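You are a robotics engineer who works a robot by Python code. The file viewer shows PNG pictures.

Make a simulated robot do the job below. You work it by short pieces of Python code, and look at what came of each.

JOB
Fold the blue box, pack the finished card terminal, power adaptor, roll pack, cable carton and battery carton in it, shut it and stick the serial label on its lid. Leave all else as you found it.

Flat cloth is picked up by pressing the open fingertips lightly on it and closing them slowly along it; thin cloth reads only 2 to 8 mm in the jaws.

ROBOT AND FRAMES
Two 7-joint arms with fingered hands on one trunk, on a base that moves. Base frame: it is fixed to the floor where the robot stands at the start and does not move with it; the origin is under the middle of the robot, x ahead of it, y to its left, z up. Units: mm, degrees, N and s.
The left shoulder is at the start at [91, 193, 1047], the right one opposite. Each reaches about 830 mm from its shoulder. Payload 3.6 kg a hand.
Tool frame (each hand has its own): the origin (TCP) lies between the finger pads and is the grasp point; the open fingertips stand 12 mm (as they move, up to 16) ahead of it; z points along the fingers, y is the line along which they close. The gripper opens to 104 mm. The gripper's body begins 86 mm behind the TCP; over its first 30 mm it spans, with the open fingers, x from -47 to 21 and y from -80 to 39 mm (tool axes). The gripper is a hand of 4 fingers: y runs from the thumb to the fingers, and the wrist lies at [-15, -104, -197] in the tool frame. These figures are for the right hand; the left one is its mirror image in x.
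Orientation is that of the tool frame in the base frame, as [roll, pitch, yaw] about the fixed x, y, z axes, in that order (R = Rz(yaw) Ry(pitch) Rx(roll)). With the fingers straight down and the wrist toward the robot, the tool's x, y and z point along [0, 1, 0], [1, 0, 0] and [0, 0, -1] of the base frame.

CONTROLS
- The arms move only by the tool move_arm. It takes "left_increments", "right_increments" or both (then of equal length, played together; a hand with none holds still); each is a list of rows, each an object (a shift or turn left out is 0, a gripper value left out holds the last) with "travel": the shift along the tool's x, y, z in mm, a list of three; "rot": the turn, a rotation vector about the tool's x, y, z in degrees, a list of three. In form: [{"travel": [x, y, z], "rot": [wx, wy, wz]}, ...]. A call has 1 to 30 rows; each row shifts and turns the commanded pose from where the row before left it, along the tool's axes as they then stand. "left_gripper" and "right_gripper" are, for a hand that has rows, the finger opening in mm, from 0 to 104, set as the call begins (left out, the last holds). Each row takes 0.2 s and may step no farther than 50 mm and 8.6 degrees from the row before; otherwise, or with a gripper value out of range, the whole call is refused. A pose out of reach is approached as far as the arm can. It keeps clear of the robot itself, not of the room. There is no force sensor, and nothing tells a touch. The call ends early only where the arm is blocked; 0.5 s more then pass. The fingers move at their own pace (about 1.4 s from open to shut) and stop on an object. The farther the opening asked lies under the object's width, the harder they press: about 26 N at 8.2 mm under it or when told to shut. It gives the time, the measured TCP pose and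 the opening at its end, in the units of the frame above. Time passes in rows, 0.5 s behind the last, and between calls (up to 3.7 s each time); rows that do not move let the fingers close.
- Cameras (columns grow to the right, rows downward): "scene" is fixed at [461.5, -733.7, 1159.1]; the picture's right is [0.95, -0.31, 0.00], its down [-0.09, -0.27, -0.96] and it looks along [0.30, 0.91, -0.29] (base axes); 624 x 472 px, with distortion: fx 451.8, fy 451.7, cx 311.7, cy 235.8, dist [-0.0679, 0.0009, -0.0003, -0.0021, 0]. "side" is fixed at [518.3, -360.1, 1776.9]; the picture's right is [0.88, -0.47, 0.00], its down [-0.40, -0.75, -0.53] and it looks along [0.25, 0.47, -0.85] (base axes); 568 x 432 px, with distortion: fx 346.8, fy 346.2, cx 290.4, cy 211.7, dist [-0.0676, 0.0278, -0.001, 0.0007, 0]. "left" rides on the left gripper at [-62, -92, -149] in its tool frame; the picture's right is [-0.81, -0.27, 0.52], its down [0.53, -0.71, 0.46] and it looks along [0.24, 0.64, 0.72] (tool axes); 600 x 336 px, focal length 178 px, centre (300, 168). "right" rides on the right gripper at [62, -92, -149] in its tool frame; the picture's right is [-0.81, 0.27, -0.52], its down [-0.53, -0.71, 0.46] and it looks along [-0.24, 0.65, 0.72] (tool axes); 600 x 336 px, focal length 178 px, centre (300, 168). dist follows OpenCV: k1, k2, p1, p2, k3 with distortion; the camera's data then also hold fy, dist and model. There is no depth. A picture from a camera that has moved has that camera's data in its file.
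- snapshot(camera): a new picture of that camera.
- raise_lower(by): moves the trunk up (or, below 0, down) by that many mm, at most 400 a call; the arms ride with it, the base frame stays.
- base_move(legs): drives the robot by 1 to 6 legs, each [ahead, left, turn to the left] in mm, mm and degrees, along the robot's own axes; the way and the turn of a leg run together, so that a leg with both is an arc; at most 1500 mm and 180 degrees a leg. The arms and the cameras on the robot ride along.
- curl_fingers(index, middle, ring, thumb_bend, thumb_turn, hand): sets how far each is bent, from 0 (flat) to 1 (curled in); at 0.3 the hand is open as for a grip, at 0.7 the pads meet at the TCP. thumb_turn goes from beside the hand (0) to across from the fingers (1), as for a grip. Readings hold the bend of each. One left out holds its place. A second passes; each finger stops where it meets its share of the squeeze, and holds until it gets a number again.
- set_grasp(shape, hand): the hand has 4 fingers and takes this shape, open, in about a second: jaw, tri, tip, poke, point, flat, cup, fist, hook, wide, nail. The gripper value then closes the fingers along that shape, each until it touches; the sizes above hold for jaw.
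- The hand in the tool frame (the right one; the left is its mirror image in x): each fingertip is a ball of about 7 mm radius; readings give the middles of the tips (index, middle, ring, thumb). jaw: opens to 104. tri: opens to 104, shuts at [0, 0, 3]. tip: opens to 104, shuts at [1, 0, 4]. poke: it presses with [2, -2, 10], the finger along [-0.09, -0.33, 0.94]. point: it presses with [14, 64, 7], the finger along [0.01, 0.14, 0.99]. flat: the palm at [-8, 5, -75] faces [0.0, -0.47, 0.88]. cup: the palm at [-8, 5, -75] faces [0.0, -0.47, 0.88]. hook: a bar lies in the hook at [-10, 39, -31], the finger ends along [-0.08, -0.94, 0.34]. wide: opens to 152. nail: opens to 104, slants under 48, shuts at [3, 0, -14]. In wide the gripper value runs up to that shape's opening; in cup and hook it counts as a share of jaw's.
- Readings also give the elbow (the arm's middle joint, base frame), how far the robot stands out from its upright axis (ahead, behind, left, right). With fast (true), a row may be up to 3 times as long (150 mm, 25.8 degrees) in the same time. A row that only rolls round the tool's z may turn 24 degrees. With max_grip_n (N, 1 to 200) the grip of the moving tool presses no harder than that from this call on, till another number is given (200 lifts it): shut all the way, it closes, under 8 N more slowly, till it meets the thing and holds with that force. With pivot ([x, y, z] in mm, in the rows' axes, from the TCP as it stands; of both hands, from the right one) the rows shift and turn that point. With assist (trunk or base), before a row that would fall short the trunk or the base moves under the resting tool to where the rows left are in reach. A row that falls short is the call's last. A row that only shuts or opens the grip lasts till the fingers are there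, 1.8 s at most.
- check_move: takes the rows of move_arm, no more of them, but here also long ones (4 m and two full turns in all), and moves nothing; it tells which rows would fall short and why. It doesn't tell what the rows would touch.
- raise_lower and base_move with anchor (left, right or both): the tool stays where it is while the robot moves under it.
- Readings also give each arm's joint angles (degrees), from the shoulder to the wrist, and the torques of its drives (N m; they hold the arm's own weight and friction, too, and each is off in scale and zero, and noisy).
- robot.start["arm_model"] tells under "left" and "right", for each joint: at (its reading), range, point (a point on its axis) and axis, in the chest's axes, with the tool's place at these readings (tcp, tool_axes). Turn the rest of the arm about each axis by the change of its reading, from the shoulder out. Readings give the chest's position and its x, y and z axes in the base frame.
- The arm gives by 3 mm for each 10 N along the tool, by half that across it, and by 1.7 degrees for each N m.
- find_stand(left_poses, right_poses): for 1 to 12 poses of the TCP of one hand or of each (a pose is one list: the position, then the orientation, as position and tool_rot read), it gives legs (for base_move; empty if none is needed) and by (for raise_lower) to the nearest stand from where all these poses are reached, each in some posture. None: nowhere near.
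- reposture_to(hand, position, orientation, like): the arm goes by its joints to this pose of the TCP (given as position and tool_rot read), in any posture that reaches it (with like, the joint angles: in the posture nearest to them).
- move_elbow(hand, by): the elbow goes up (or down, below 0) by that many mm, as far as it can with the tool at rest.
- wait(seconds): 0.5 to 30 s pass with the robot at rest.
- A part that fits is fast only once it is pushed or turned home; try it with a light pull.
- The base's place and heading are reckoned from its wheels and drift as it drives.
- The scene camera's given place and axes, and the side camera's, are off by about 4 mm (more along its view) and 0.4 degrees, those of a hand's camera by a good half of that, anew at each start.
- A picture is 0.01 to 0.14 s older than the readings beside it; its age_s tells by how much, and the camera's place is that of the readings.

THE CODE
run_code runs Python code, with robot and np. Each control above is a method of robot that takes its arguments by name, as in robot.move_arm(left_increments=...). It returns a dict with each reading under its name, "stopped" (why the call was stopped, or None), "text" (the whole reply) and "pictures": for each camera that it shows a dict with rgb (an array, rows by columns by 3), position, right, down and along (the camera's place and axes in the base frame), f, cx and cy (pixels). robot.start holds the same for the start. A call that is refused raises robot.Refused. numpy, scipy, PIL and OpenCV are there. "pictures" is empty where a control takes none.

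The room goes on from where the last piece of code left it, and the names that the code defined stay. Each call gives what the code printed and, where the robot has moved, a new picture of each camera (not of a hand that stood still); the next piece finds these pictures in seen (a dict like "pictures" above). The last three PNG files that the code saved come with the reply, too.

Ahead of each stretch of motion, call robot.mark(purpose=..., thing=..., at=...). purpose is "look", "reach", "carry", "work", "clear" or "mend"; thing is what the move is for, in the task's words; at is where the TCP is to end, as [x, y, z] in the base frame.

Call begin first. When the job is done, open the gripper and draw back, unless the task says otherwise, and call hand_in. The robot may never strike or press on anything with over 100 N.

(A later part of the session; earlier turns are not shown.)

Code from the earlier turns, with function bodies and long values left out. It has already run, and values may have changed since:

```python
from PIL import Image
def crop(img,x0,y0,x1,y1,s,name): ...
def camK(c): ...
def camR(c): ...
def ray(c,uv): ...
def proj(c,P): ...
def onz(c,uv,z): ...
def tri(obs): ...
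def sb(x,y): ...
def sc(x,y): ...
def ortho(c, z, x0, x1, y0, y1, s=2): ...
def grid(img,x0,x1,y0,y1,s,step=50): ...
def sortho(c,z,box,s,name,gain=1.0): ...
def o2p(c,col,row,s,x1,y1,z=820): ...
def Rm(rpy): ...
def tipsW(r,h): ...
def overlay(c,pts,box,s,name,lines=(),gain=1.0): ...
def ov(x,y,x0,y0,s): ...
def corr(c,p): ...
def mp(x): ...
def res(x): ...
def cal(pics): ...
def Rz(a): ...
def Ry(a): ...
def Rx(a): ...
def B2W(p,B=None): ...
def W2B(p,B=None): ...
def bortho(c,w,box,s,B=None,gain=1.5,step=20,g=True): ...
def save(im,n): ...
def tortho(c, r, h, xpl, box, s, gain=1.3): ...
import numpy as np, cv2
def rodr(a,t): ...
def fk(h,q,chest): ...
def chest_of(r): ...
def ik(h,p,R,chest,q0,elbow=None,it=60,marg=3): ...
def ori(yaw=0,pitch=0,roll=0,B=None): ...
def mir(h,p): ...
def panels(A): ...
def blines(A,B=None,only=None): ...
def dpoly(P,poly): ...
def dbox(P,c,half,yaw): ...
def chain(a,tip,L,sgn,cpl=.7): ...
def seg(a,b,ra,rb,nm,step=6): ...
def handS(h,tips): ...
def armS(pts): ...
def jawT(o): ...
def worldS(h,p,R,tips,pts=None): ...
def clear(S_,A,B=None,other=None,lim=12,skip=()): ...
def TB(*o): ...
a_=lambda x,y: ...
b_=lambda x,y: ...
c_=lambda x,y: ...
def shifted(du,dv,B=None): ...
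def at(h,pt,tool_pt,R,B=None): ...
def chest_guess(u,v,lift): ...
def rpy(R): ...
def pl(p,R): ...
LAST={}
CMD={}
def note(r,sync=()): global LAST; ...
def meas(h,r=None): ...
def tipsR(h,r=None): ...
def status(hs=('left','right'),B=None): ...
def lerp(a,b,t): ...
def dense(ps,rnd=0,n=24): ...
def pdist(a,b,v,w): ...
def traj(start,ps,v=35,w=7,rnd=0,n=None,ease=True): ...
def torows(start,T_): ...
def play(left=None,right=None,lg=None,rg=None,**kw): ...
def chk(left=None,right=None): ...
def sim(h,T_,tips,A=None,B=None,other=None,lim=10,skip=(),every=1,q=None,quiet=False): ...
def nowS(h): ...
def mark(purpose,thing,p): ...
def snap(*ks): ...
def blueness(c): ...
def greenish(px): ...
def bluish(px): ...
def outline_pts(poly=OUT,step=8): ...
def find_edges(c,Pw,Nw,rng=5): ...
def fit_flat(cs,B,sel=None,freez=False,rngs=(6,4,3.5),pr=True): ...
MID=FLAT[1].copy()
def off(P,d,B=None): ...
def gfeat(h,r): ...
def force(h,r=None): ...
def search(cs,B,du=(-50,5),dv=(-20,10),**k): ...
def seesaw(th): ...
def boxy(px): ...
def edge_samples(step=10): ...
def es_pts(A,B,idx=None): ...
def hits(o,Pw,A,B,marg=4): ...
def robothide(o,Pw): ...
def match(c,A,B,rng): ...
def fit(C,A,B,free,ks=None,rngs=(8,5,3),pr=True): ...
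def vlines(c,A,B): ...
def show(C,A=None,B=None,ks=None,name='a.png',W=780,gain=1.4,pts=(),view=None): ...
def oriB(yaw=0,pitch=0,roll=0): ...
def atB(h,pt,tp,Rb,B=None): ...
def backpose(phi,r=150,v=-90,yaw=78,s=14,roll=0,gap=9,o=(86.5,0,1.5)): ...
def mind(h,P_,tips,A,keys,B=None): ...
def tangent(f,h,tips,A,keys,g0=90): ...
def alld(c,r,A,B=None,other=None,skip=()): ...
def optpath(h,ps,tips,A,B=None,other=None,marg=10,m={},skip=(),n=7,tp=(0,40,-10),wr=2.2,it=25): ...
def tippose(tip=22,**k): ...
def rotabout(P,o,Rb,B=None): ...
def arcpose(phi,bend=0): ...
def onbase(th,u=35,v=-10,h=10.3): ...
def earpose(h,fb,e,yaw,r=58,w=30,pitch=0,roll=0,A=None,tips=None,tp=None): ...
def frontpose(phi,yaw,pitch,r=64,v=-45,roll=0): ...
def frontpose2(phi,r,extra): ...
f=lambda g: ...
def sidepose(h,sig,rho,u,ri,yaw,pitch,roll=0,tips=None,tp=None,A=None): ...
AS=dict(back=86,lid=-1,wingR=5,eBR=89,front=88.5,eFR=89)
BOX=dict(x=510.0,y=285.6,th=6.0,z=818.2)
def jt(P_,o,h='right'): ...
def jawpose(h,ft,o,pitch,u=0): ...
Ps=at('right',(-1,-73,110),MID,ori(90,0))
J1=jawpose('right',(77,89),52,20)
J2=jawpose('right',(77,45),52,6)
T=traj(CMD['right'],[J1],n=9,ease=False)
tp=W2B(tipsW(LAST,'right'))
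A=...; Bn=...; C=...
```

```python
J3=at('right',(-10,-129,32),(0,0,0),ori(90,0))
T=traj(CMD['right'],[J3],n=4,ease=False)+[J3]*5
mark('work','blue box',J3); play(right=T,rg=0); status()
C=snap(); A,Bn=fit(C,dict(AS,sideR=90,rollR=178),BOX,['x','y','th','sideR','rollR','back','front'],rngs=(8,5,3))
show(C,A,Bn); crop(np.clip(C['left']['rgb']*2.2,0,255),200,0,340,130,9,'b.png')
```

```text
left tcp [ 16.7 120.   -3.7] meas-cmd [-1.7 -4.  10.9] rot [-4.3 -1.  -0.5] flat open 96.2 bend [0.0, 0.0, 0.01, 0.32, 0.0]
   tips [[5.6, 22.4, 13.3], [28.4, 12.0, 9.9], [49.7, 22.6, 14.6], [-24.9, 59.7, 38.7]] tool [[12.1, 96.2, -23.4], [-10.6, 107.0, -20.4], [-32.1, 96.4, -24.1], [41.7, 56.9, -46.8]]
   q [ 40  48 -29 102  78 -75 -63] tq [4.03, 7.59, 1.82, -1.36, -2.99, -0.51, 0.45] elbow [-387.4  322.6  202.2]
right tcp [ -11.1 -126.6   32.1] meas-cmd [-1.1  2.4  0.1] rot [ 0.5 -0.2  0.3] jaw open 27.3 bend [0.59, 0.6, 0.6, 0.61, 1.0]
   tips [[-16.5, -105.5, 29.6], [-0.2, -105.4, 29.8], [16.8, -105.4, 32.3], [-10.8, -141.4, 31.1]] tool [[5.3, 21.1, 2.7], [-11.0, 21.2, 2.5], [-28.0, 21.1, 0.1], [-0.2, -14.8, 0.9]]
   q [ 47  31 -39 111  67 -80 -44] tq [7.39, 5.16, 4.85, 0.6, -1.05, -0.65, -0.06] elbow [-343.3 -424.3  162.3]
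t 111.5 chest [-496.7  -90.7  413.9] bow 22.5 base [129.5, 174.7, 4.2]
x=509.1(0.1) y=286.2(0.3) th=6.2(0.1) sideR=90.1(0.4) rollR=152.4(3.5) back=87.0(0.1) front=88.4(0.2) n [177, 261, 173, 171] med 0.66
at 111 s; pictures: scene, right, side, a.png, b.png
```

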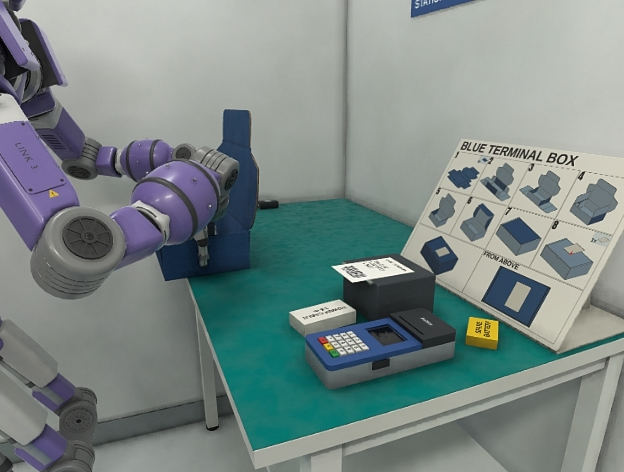

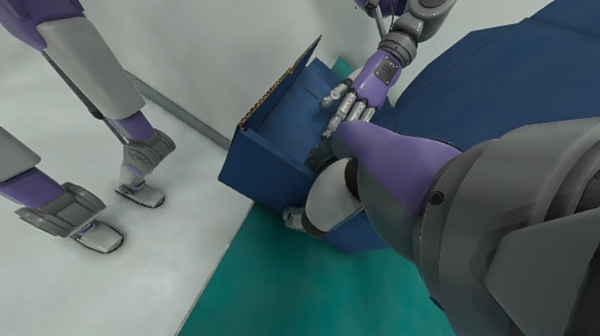

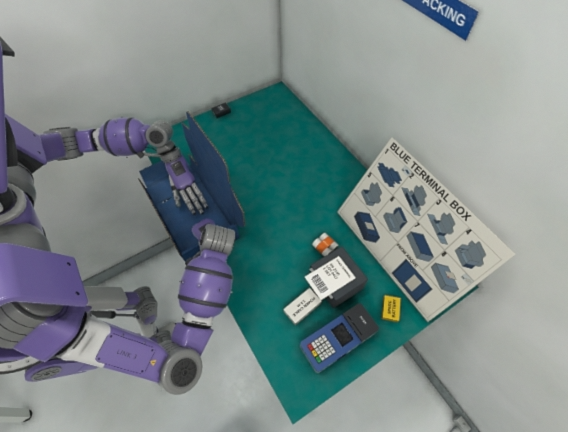

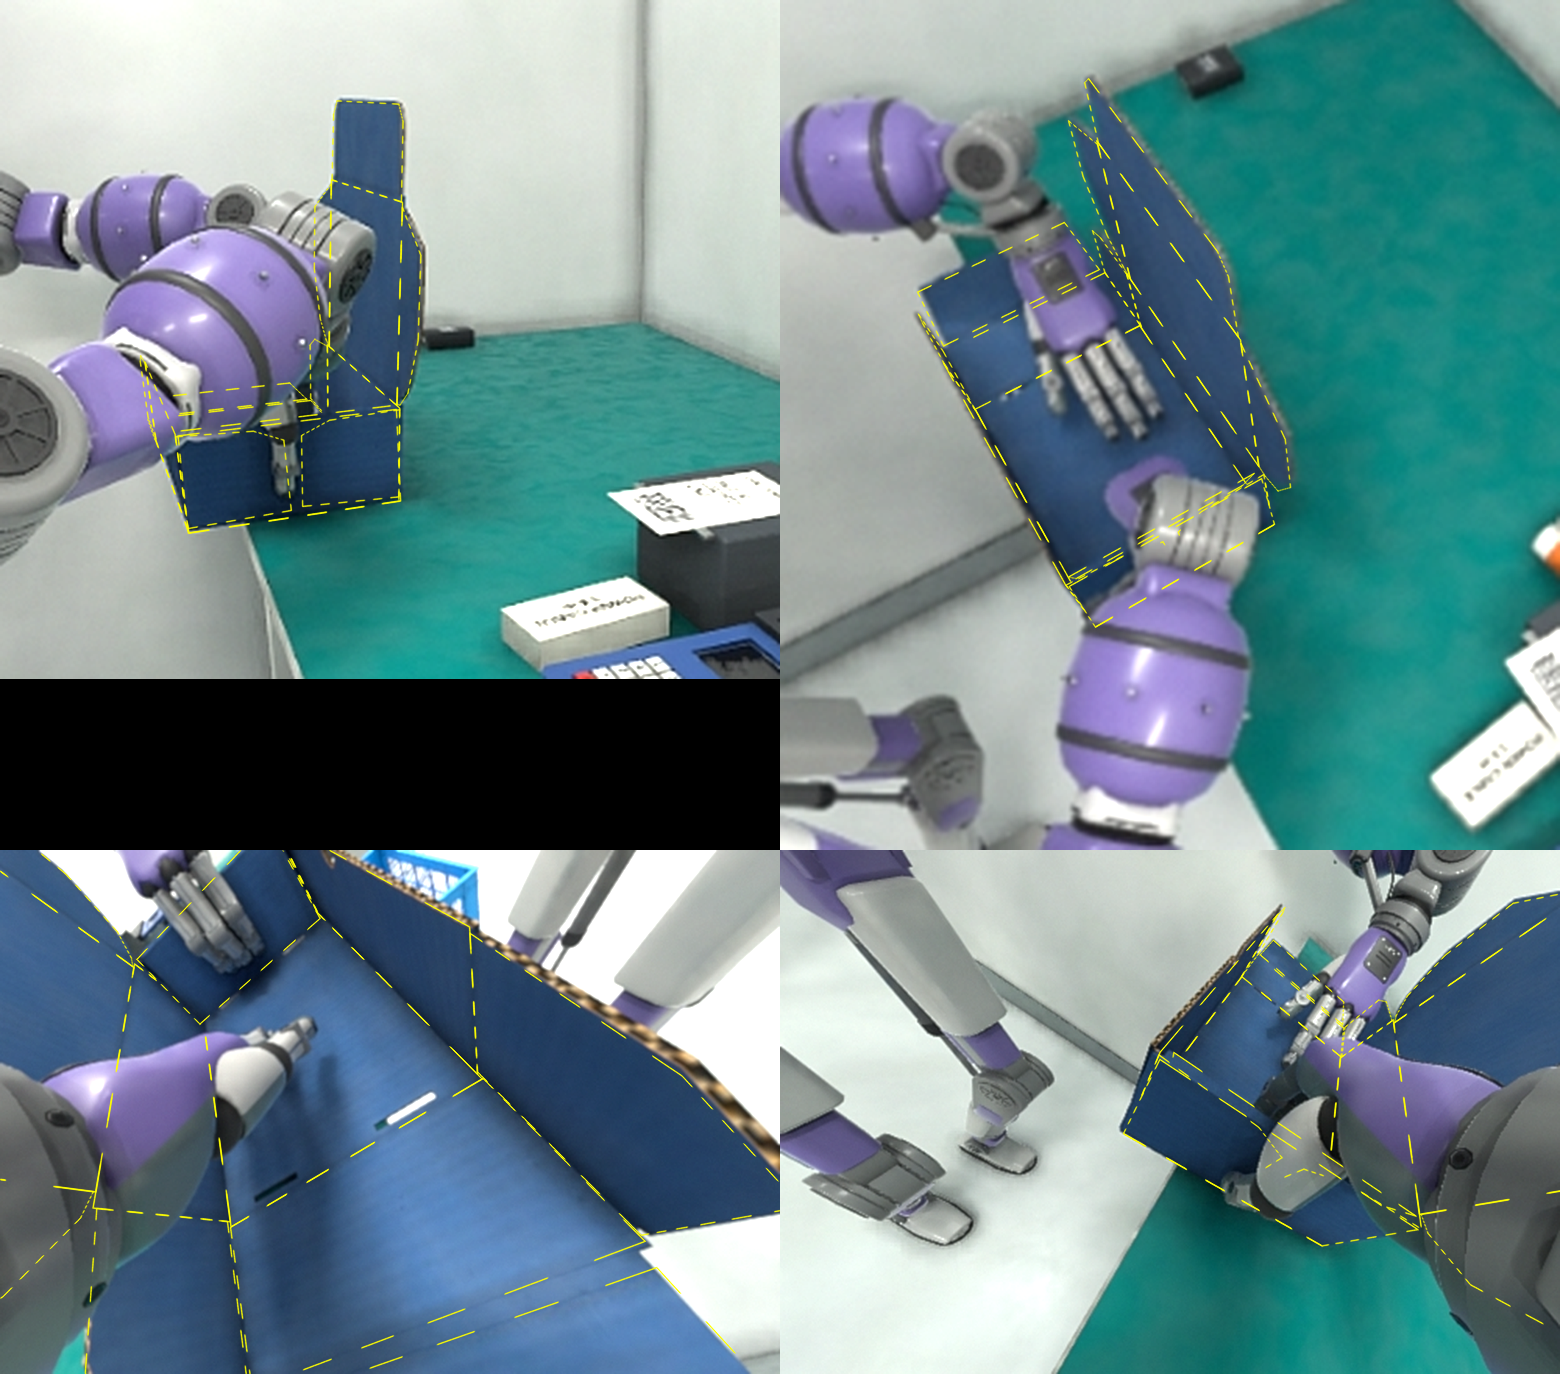

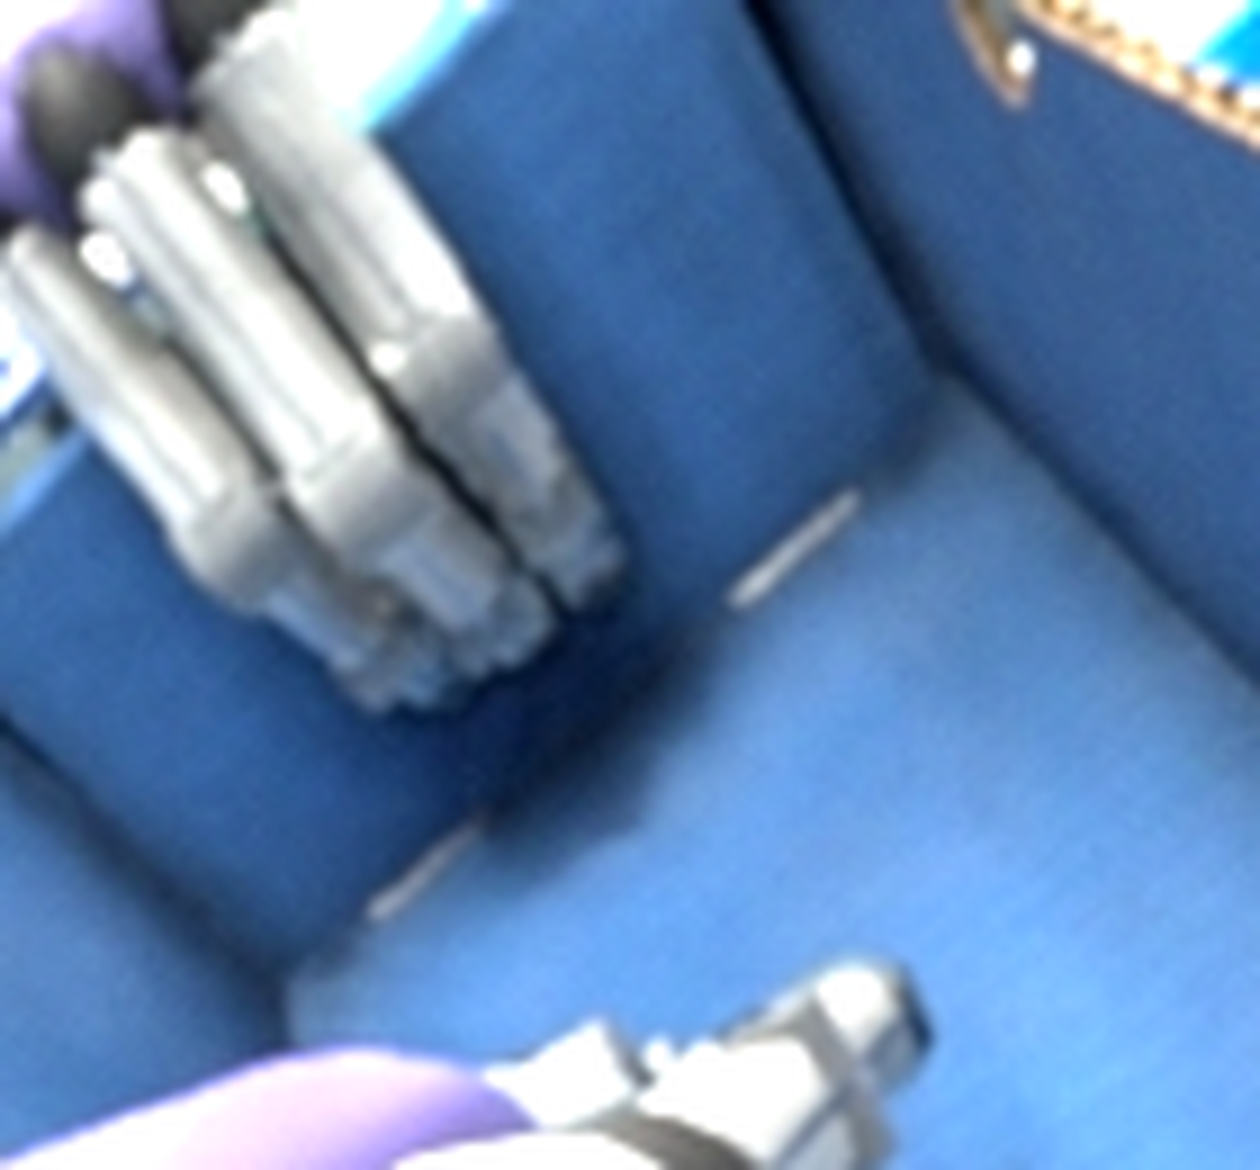

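```python
note(robot.wait(seconds=1.0)); status(('right',)); print(force('right'))
C=snap()
tabs=[B2W([[u,v,3] for u in(-64,-28,28,64)]) for v in(-125.5,-115,-105)]
overlay(C['left'],[],(200,0,340,130),9,'b.png',tabs,2.2)
```

```text
right tcp [ -11.  -126.6   32.1] meas-cmd [-1.   2.4  0.1] rot [ 0.6 -0.2  0.3] jaw open 25.8 bend [0.6, 0.6, 0.6, 0.61, 1.0]
   tips [[-16.4, -105.5, 29.6], [-0.2, -105.6, 27.7], [16.0, -106.9, 32.2], [-12.0, -140.6, 30.8]] tool [[5.3, 21.1, 2.7], [-10.9, 20.9, 4.7], [-27.1, 19.6, 0.2], [1.1, -14.0, 1.1]]
   q [ 47  31 -39 111  67 -80 -44] tq [7.48, 5.18, 4.57, 1.41, -0.93, -0.65, -0.01] elbow [-343.3 -424.3  162.3]
t 112.5 chest [-496.7  -90.8  413.9] bow 22.5 base [129.5, 174.8, 4.2]
[-1.3  6.1  6. ]
at 112 s; pictures: scene, side, b.png
```

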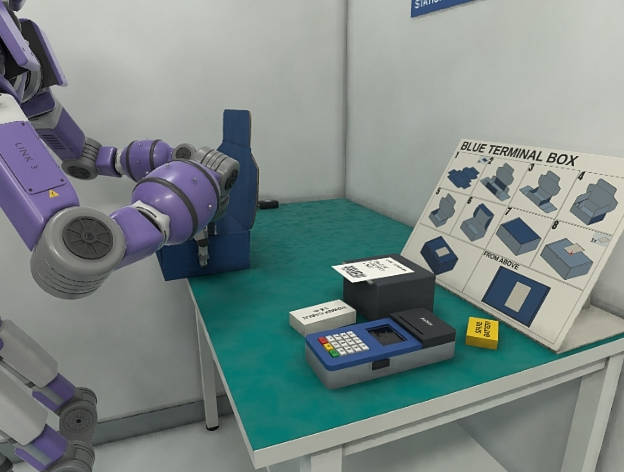

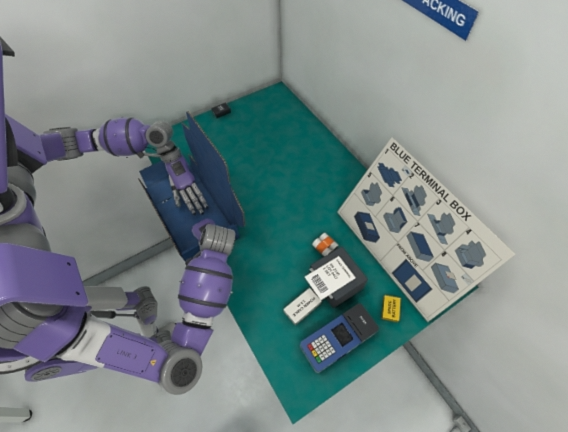

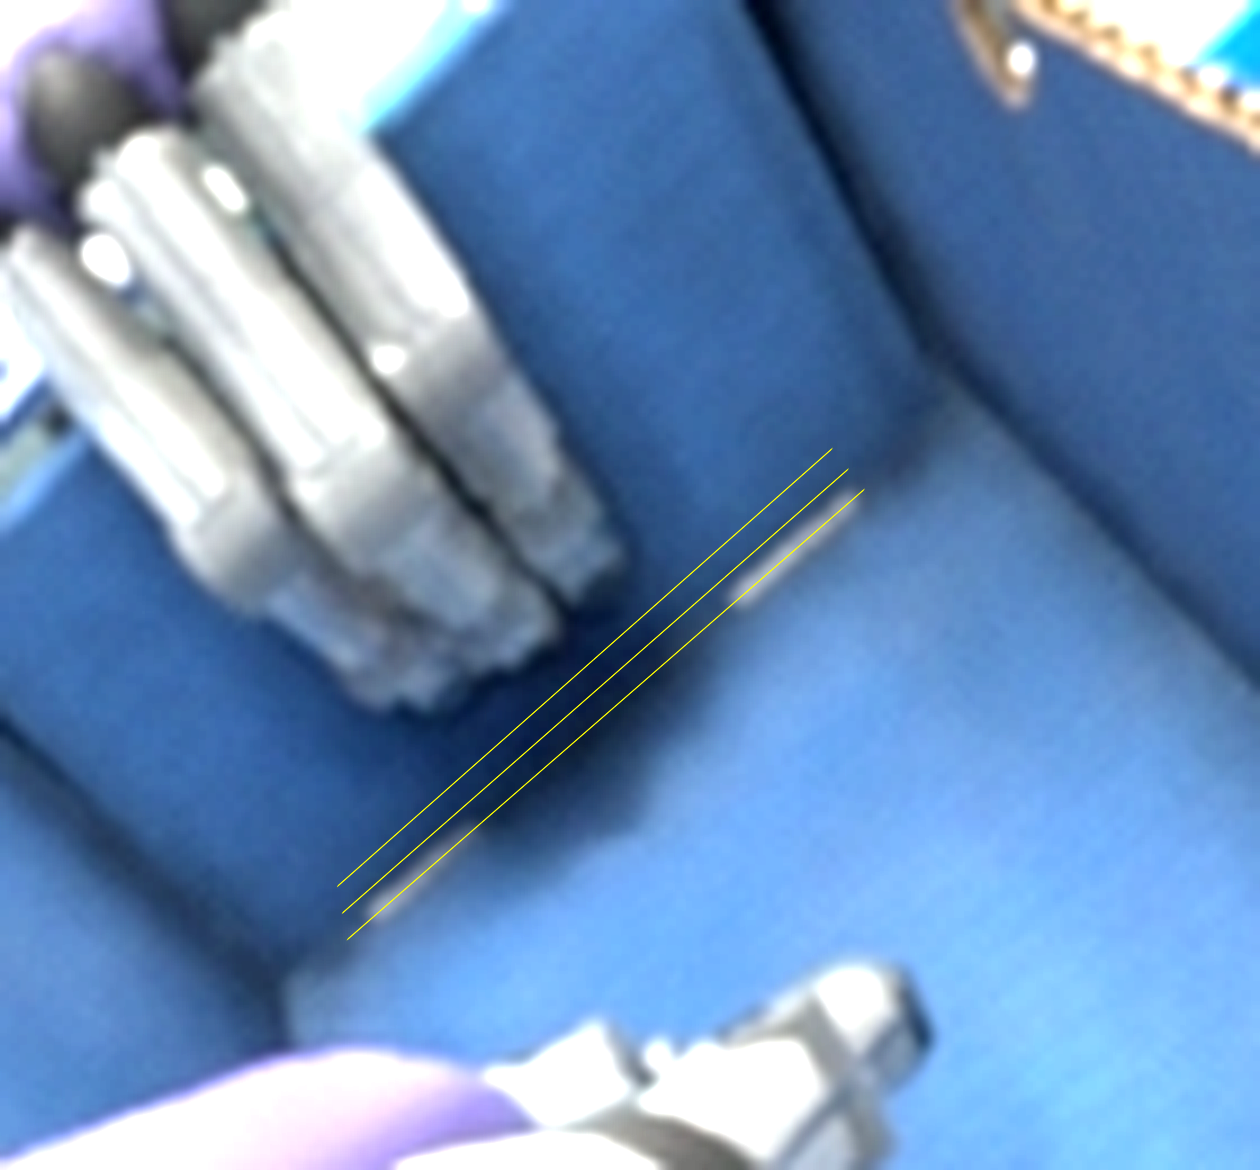

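```python
import inspect
C=snap()
status()
crop(C['left']['rgb'],0,0,600,336,2,'a.png')
crop(C['right']['rgb'],0,0,600,336,2,'b.png')
im=np.hstack([np.array(Image.fromarray(np.asarray(C['scene']['rgb'],np.uint8)).resize((936,708))),np.array(Image.fromarray(np.asarray(C['side']['rgb'],np.uint8)).resize((931,708)))])
save(im,'c.png')
print(LAST['text'])
```

```text
left tcp [ 16.7 119.6  -3.7] meas-cmd [-1.7 -4.4 10.9] rot [-4.3 -1.  -0.5] flat open 96.2 bend [0.0, 0.0, 0.01, 0.32, 0.0]
   tips [[5.5, 22.0, 13.3], [28.4, 11.7, 9.9], [49.7, 22.3, 14.6], [-24.9, 59.3, 38.7]] tool [[12.1, 96.2, -23.4], [-10.6, 107.0, -20.4], [-32.1, 96.4, -24.1], [41.7, 56.9, -46.8]]
   q [ 40  48 -29 102  78 -75 -63] tq [4.17, 7.77, 1.74, -2.13, -3.12, -0.59, 0.44] elbow [-387.4  322.6  202.2]
right tcp [ -11.  -126.6   32.1] meas-cmd [-1.   2.4  0.1] rot [ 0.6 -0.2  0.3] jaw open 25.8 bend [0.6, 0.6, 0.6, 0.61, 1.0]
   tips [[-16.4, -105.5, 29.6], [-0.2, -105.6, 27.7], [16.0, -106.9, 32.2], [-12.0, -140.6, 30.8]] tool [[5.3, 21.1, 2.7], [-10.9, 20.9, 4.7], [-27.1, 19.6, 0.2], [1.1, -14.0, 1.1]]
   q [ 47  31 -39 111  67 -80 -44] tq [7.48, 5.18, 4.57, 1.41, -0.93, -0.65, -0.01] elbow [-343.3 -424.3  162.3]
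t 112.5 chest [-496.7  -90.8  413.9] bow 22.5 base [129.5, 174.8, 4.2]
clock: 112.5
left_position: [514.1, 406.3, 814.5]
left_tool_rot: [-176.3, -0.9, 6.7]
left_opening: 96.2
left_shape: flat
left_bend: [0.0, 0.0, 0.01, 0.32, 0.0]
left_fingertips: [[-12.1, 96.2, -23.4], [10.6, 107.0, -20.4], [32.1, 96.4, -24.1], [-41.7, 56.9, -46.8]]
left_joint angles: [39.6, 47.8, -29.2, 101.9, 78.5, -75.3, -62.6]
left_joint torques: [4.17, 7.77, 1.74, -2.13, -3.12, -0.59, 0.44]
left_elbow: [245.4, 595.3, 1022.2]
right_position: [512.3, 158.5, 850.3]
right_tool_rot: [179.4, 0.2, -173.7]
right_opening: 25.8
right_shape: jaw
right_bend: [0.6, 0.6, 0.6, 0.61, 1.0]
right_fingertips: [[5.3, 21.1, 2.7], [-10.9, 20.9, 4.7], [-27.1, 19.6, 0.2], [1.1, -14.0, 1.1]]
right_joint angles: [46.7, 30.7, -39.0, 110.6, 66.8, -80.5, -44.3]
right_joint torques: [7.48, 5.18, 4.57, 1.41, -0.93, -0.65, -0.01]
right_elbow: [342.8, -146.6, 982.3]
trunk travel left (down, up): [-455.0, 81.0]
robot x, y, heading: [129.5, 174.8, 4.2]
stands out: [458.0, 260.0, 493.0, 410.0]
chest position: [166.0, 175.1, 1233.9]
chest axes: [[0.9215, 0.0655, -0.3827], [-0.071, 0.9975, -0.0001], [0.3817, 0.0273, 0.9239]]
at 112 s; pictures: a.png, b.png, c.png
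```

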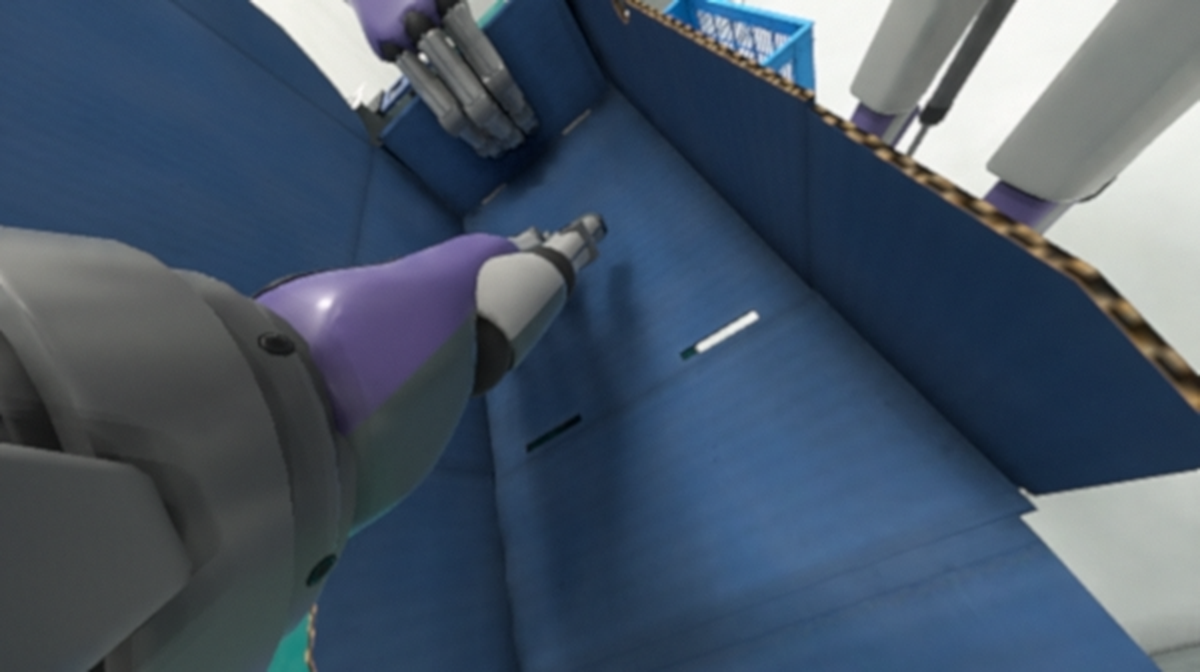

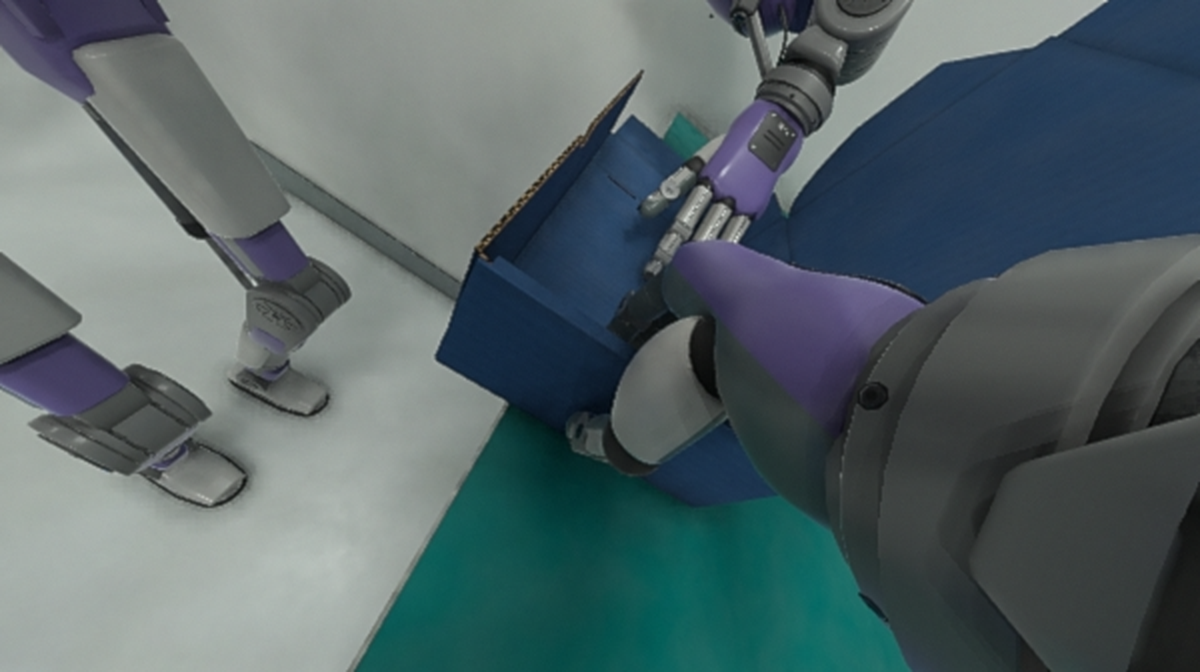

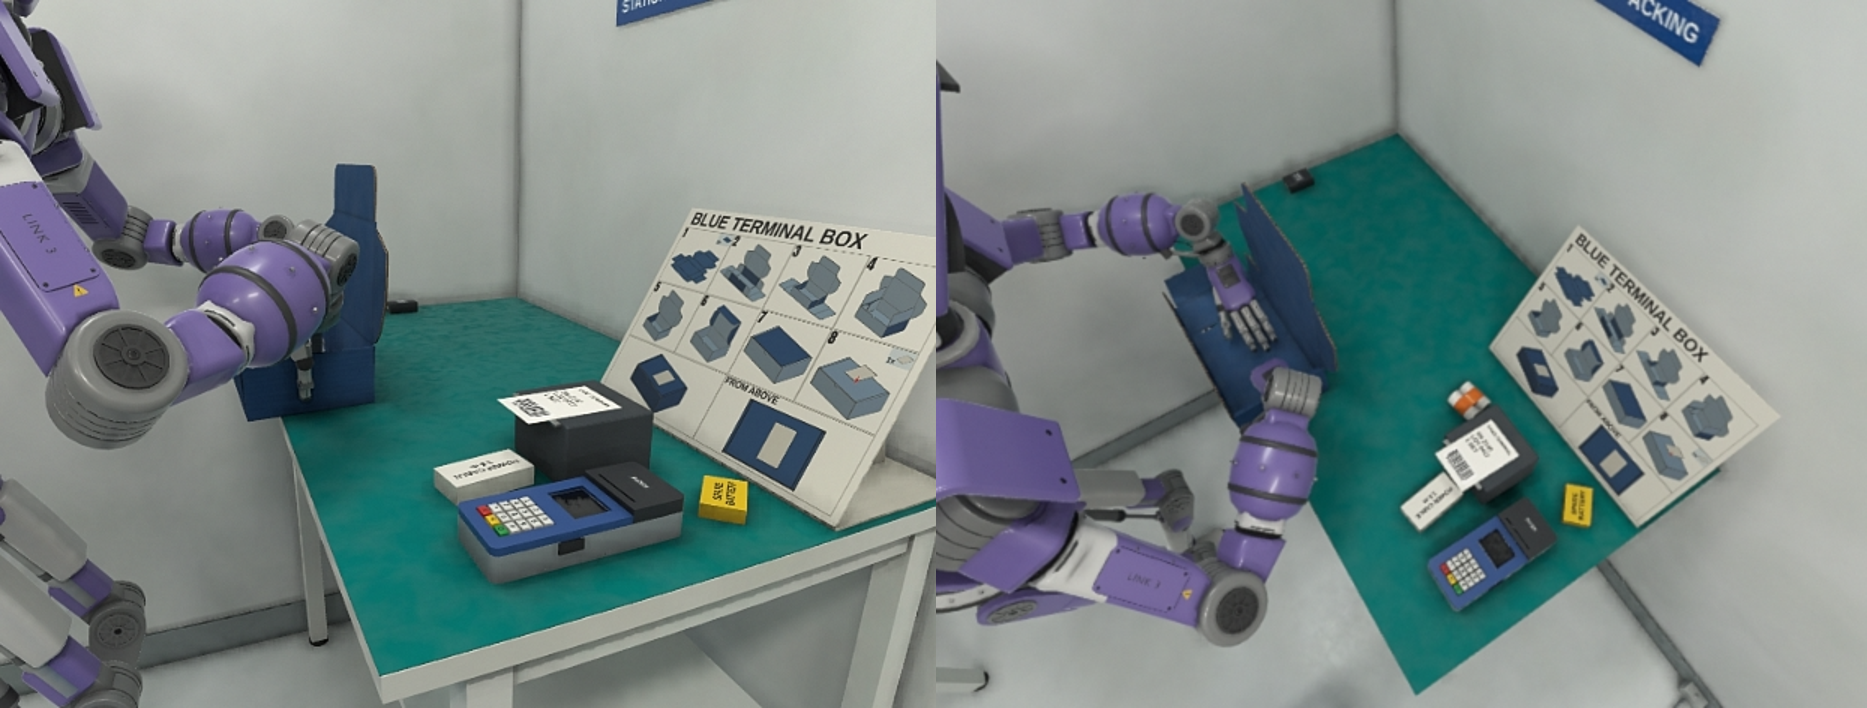

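```python
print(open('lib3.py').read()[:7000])
lines=[B2W(np.array([[u0,v,3],[u1,v,3]])) for v in (-125.5,-115,-105) for u0,u1 in((28,64),(-64,-28))]
overlay(C['left'],[],(200,0,340,130),9,'b.png',lines,2.2)
overlay(C['left'],[],(200,0,340,130),9,'a.png',[],2.2)
```

```text
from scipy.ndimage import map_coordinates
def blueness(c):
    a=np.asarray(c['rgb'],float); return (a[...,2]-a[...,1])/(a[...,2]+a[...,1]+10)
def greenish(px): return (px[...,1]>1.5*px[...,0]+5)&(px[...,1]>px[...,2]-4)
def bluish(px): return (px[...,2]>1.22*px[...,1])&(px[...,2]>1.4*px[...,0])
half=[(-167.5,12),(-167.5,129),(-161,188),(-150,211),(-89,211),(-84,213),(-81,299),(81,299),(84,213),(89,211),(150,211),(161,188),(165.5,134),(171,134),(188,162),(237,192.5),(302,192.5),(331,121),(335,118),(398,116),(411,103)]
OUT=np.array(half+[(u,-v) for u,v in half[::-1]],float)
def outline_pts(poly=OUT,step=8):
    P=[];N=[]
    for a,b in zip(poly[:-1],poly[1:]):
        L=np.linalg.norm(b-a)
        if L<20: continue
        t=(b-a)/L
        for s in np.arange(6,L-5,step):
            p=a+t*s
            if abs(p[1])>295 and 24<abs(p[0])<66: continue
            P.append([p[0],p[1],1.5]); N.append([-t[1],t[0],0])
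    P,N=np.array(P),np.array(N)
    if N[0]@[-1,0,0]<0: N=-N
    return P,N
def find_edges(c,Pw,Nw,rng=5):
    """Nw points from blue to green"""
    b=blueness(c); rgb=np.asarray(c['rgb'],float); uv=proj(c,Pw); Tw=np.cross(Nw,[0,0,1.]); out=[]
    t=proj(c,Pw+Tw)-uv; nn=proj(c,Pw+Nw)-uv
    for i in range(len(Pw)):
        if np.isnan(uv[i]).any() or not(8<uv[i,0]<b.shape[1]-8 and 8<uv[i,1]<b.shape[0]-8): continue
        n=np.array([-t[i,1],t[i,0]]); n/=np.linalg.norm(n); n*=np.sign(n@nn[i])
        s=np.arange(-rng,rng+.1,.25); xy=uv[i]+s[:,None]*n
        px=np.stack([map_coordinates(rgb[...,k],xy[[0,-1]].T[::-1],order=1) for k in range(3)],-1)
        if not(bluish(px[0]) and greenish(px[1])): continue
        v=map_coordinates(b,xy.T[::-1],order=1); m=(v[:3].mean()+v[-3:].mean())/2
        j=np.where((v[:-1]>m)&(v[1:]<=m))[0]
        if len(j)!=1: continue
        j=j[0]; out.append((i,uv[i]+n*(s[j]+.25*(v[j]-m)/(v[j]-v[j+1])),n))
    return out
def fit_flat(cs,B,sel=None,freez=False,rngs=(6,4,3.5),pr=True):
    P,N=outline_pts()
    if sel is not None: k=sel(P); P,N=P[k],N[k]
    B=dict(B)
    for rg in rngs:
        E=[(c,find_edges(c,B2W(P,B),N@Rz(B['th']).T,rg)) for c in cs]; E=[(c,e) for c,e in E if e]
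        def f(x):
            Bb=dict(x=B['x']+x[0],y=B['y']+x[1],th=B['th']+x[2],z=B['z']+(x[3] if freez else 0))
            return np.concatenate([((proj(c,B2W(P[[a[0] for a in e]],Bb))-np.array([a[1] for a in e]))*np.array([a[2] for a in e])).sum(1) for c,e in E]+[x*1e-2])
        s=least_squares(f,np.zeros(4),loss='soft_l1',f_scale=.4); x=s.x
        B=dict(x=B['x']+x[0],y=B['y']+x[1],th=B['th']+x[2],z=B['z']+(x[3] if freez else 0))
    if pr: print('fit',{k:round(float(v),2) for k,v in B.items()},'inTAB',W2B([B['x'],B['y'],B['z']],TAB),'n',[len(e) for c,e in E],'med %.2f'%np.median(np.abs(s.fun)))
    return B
at 112 s; pictures: b.png, a.png
```

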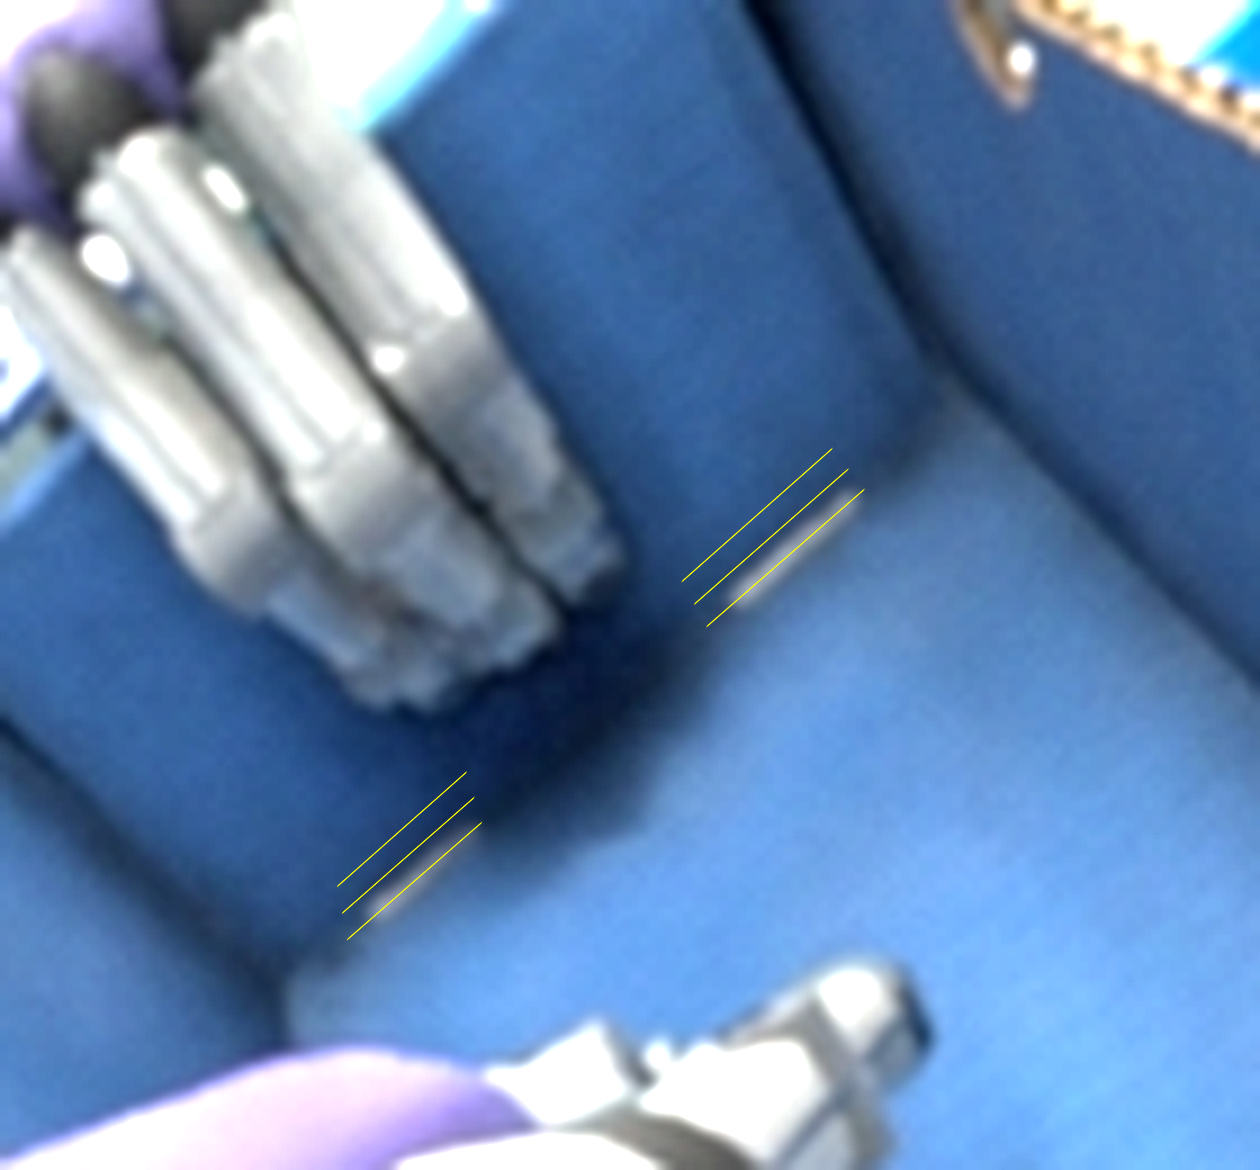

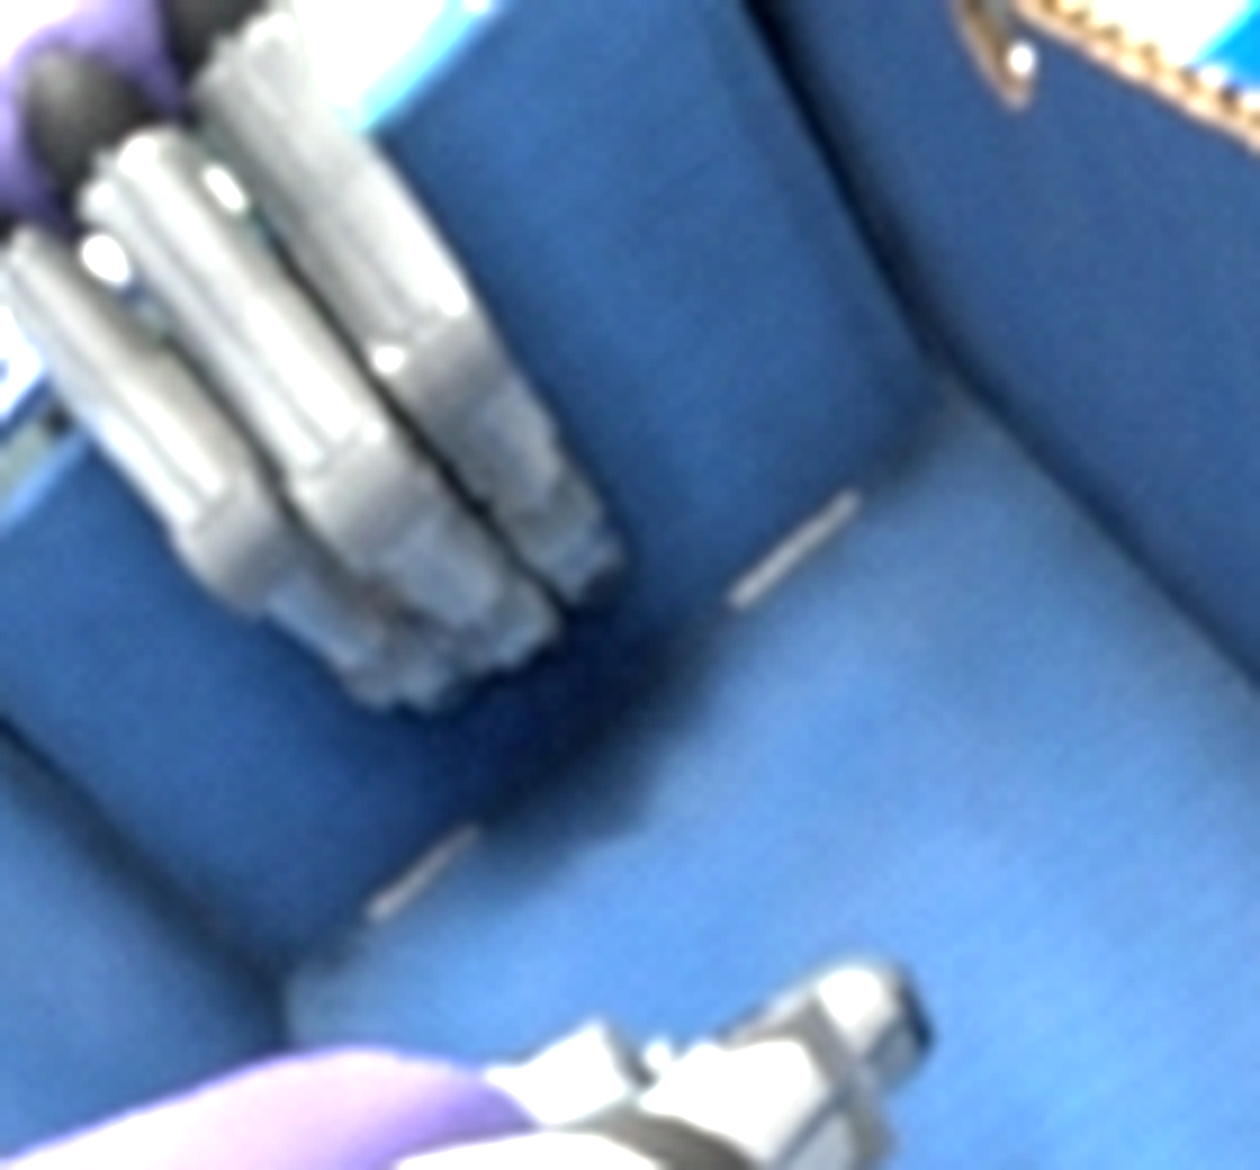

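```python
P=(B2W([-10,-128,18.5]),ori(90,0))
T=traj(CMD['right'],[P],n=3)
sim('right',T,jawT(40),dict(AS,sideR=90,rollR=165),other=nowS('left'),lim=8)
mark('work','blue box',P)
play(right=T,rg=40); status(('right',))
play(right=[P],rg=0); status()
C=snap('left'); overlay(C['left'],[],(200,0,340,130),9,'b.png',lines,2.2)
```

```text
0 e0 [ 39  19 -25 110  57 -93 -52] innerR/middle3:-1
1 e0 [ 38  19 -25 109  57 -93 -52] innerR/middle3:-2
2 e0 [ 38  19 -25 109  57 -92 -53] innerR/middle3:-3 base/middle3:4 table/middle3:7
right tcp [ -11.8 -127.6   17.6] meas-cmd [-1.8  0.4 -0.9] rot [0.1 0.  0. ] jaw open 42.9 bend [0.52, 0.53, 0.53, 0.54, 1.0]
   tips [[-17.6, -96.6, 13.5], [-1.3, -97.6, 13.9], [16.4, -98.5, 17.9], [-11.7, -153.1, 16.4]] tool [[5.8, 31.0, 4.2], [-10.5, 30.0, 3.8], [-28.2, 29.1, -0.2], [-0.1, -25.5, 1.2]]
   q [ 46  30 -40 109  66 -79 -46] tq [8.22, 2.31, 4.06, 2.65, 0.18, 0.12, 0.06] elbow [-347.3 -424.8  159.7]
t 113.6 chest [-496.3  -91.2  413.8] bow 22.5 base [129.5, 174.7, 4.2]
left tcp [ 16.8 119.7  -3.7] meas-cmd [-1.6 -4.3 10.9] rot [-4.3 -0.9 -0.6] flat open 96.2 bend [0.0, 0.0, 0.01, 0.32, 0.0]
   tips [[5.5, 22.1, 13.3], [28.3, 11.7, 9.9], [49.7, 22.3, 14.6], [-24.9, 59.5, 38.7]] tool [[12.1, 96.2, -23.4], [-10.6, 107.0, -20.4], [-32.1, 96.4, -24.1], [41.7, 56.9, -46.8]]
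   q [ 40  48 -29 102  78 -75 -63] tq [4.23, 8.06, 2.01, -1.16, -2.94, -0.39, 0.43] elbow [-387.4  322.6  202.2]
right tcp [ -11.8 -128.    17.5] meas-cmd [-1.8  0.  -1. ] rot [-0. -0.  0.] jaw open 31.0 bend [0.53, 0.52, 0.53, 0.66, 1.0]
   tips [[-17.9, -98.8, 13.3], [-1.3, -98.0, 13.7], [15.4, -98.7, 17.5], [-11.7, -140.7, 14.2]] tool [[6.1, 29.2, 4.2], [-10.5, 30.0, 3.8], [-27.2, 29.3, 0.0], [-0.1, -12.7, 3.3]]
   q [ 46  30 -40 109  66 -79 -46] tq [8.6, 2.13, 4.28, 3.16, 0.46, 0.33, -0.02] elbow [-347.3 -424.8  159.7]
t 115.7 chest [-496.3  -91.2  413.9] bow 22.5 base [129.5, 174.8, 4.2]
at 116 s; pictures: scene, right, side, b.png
```

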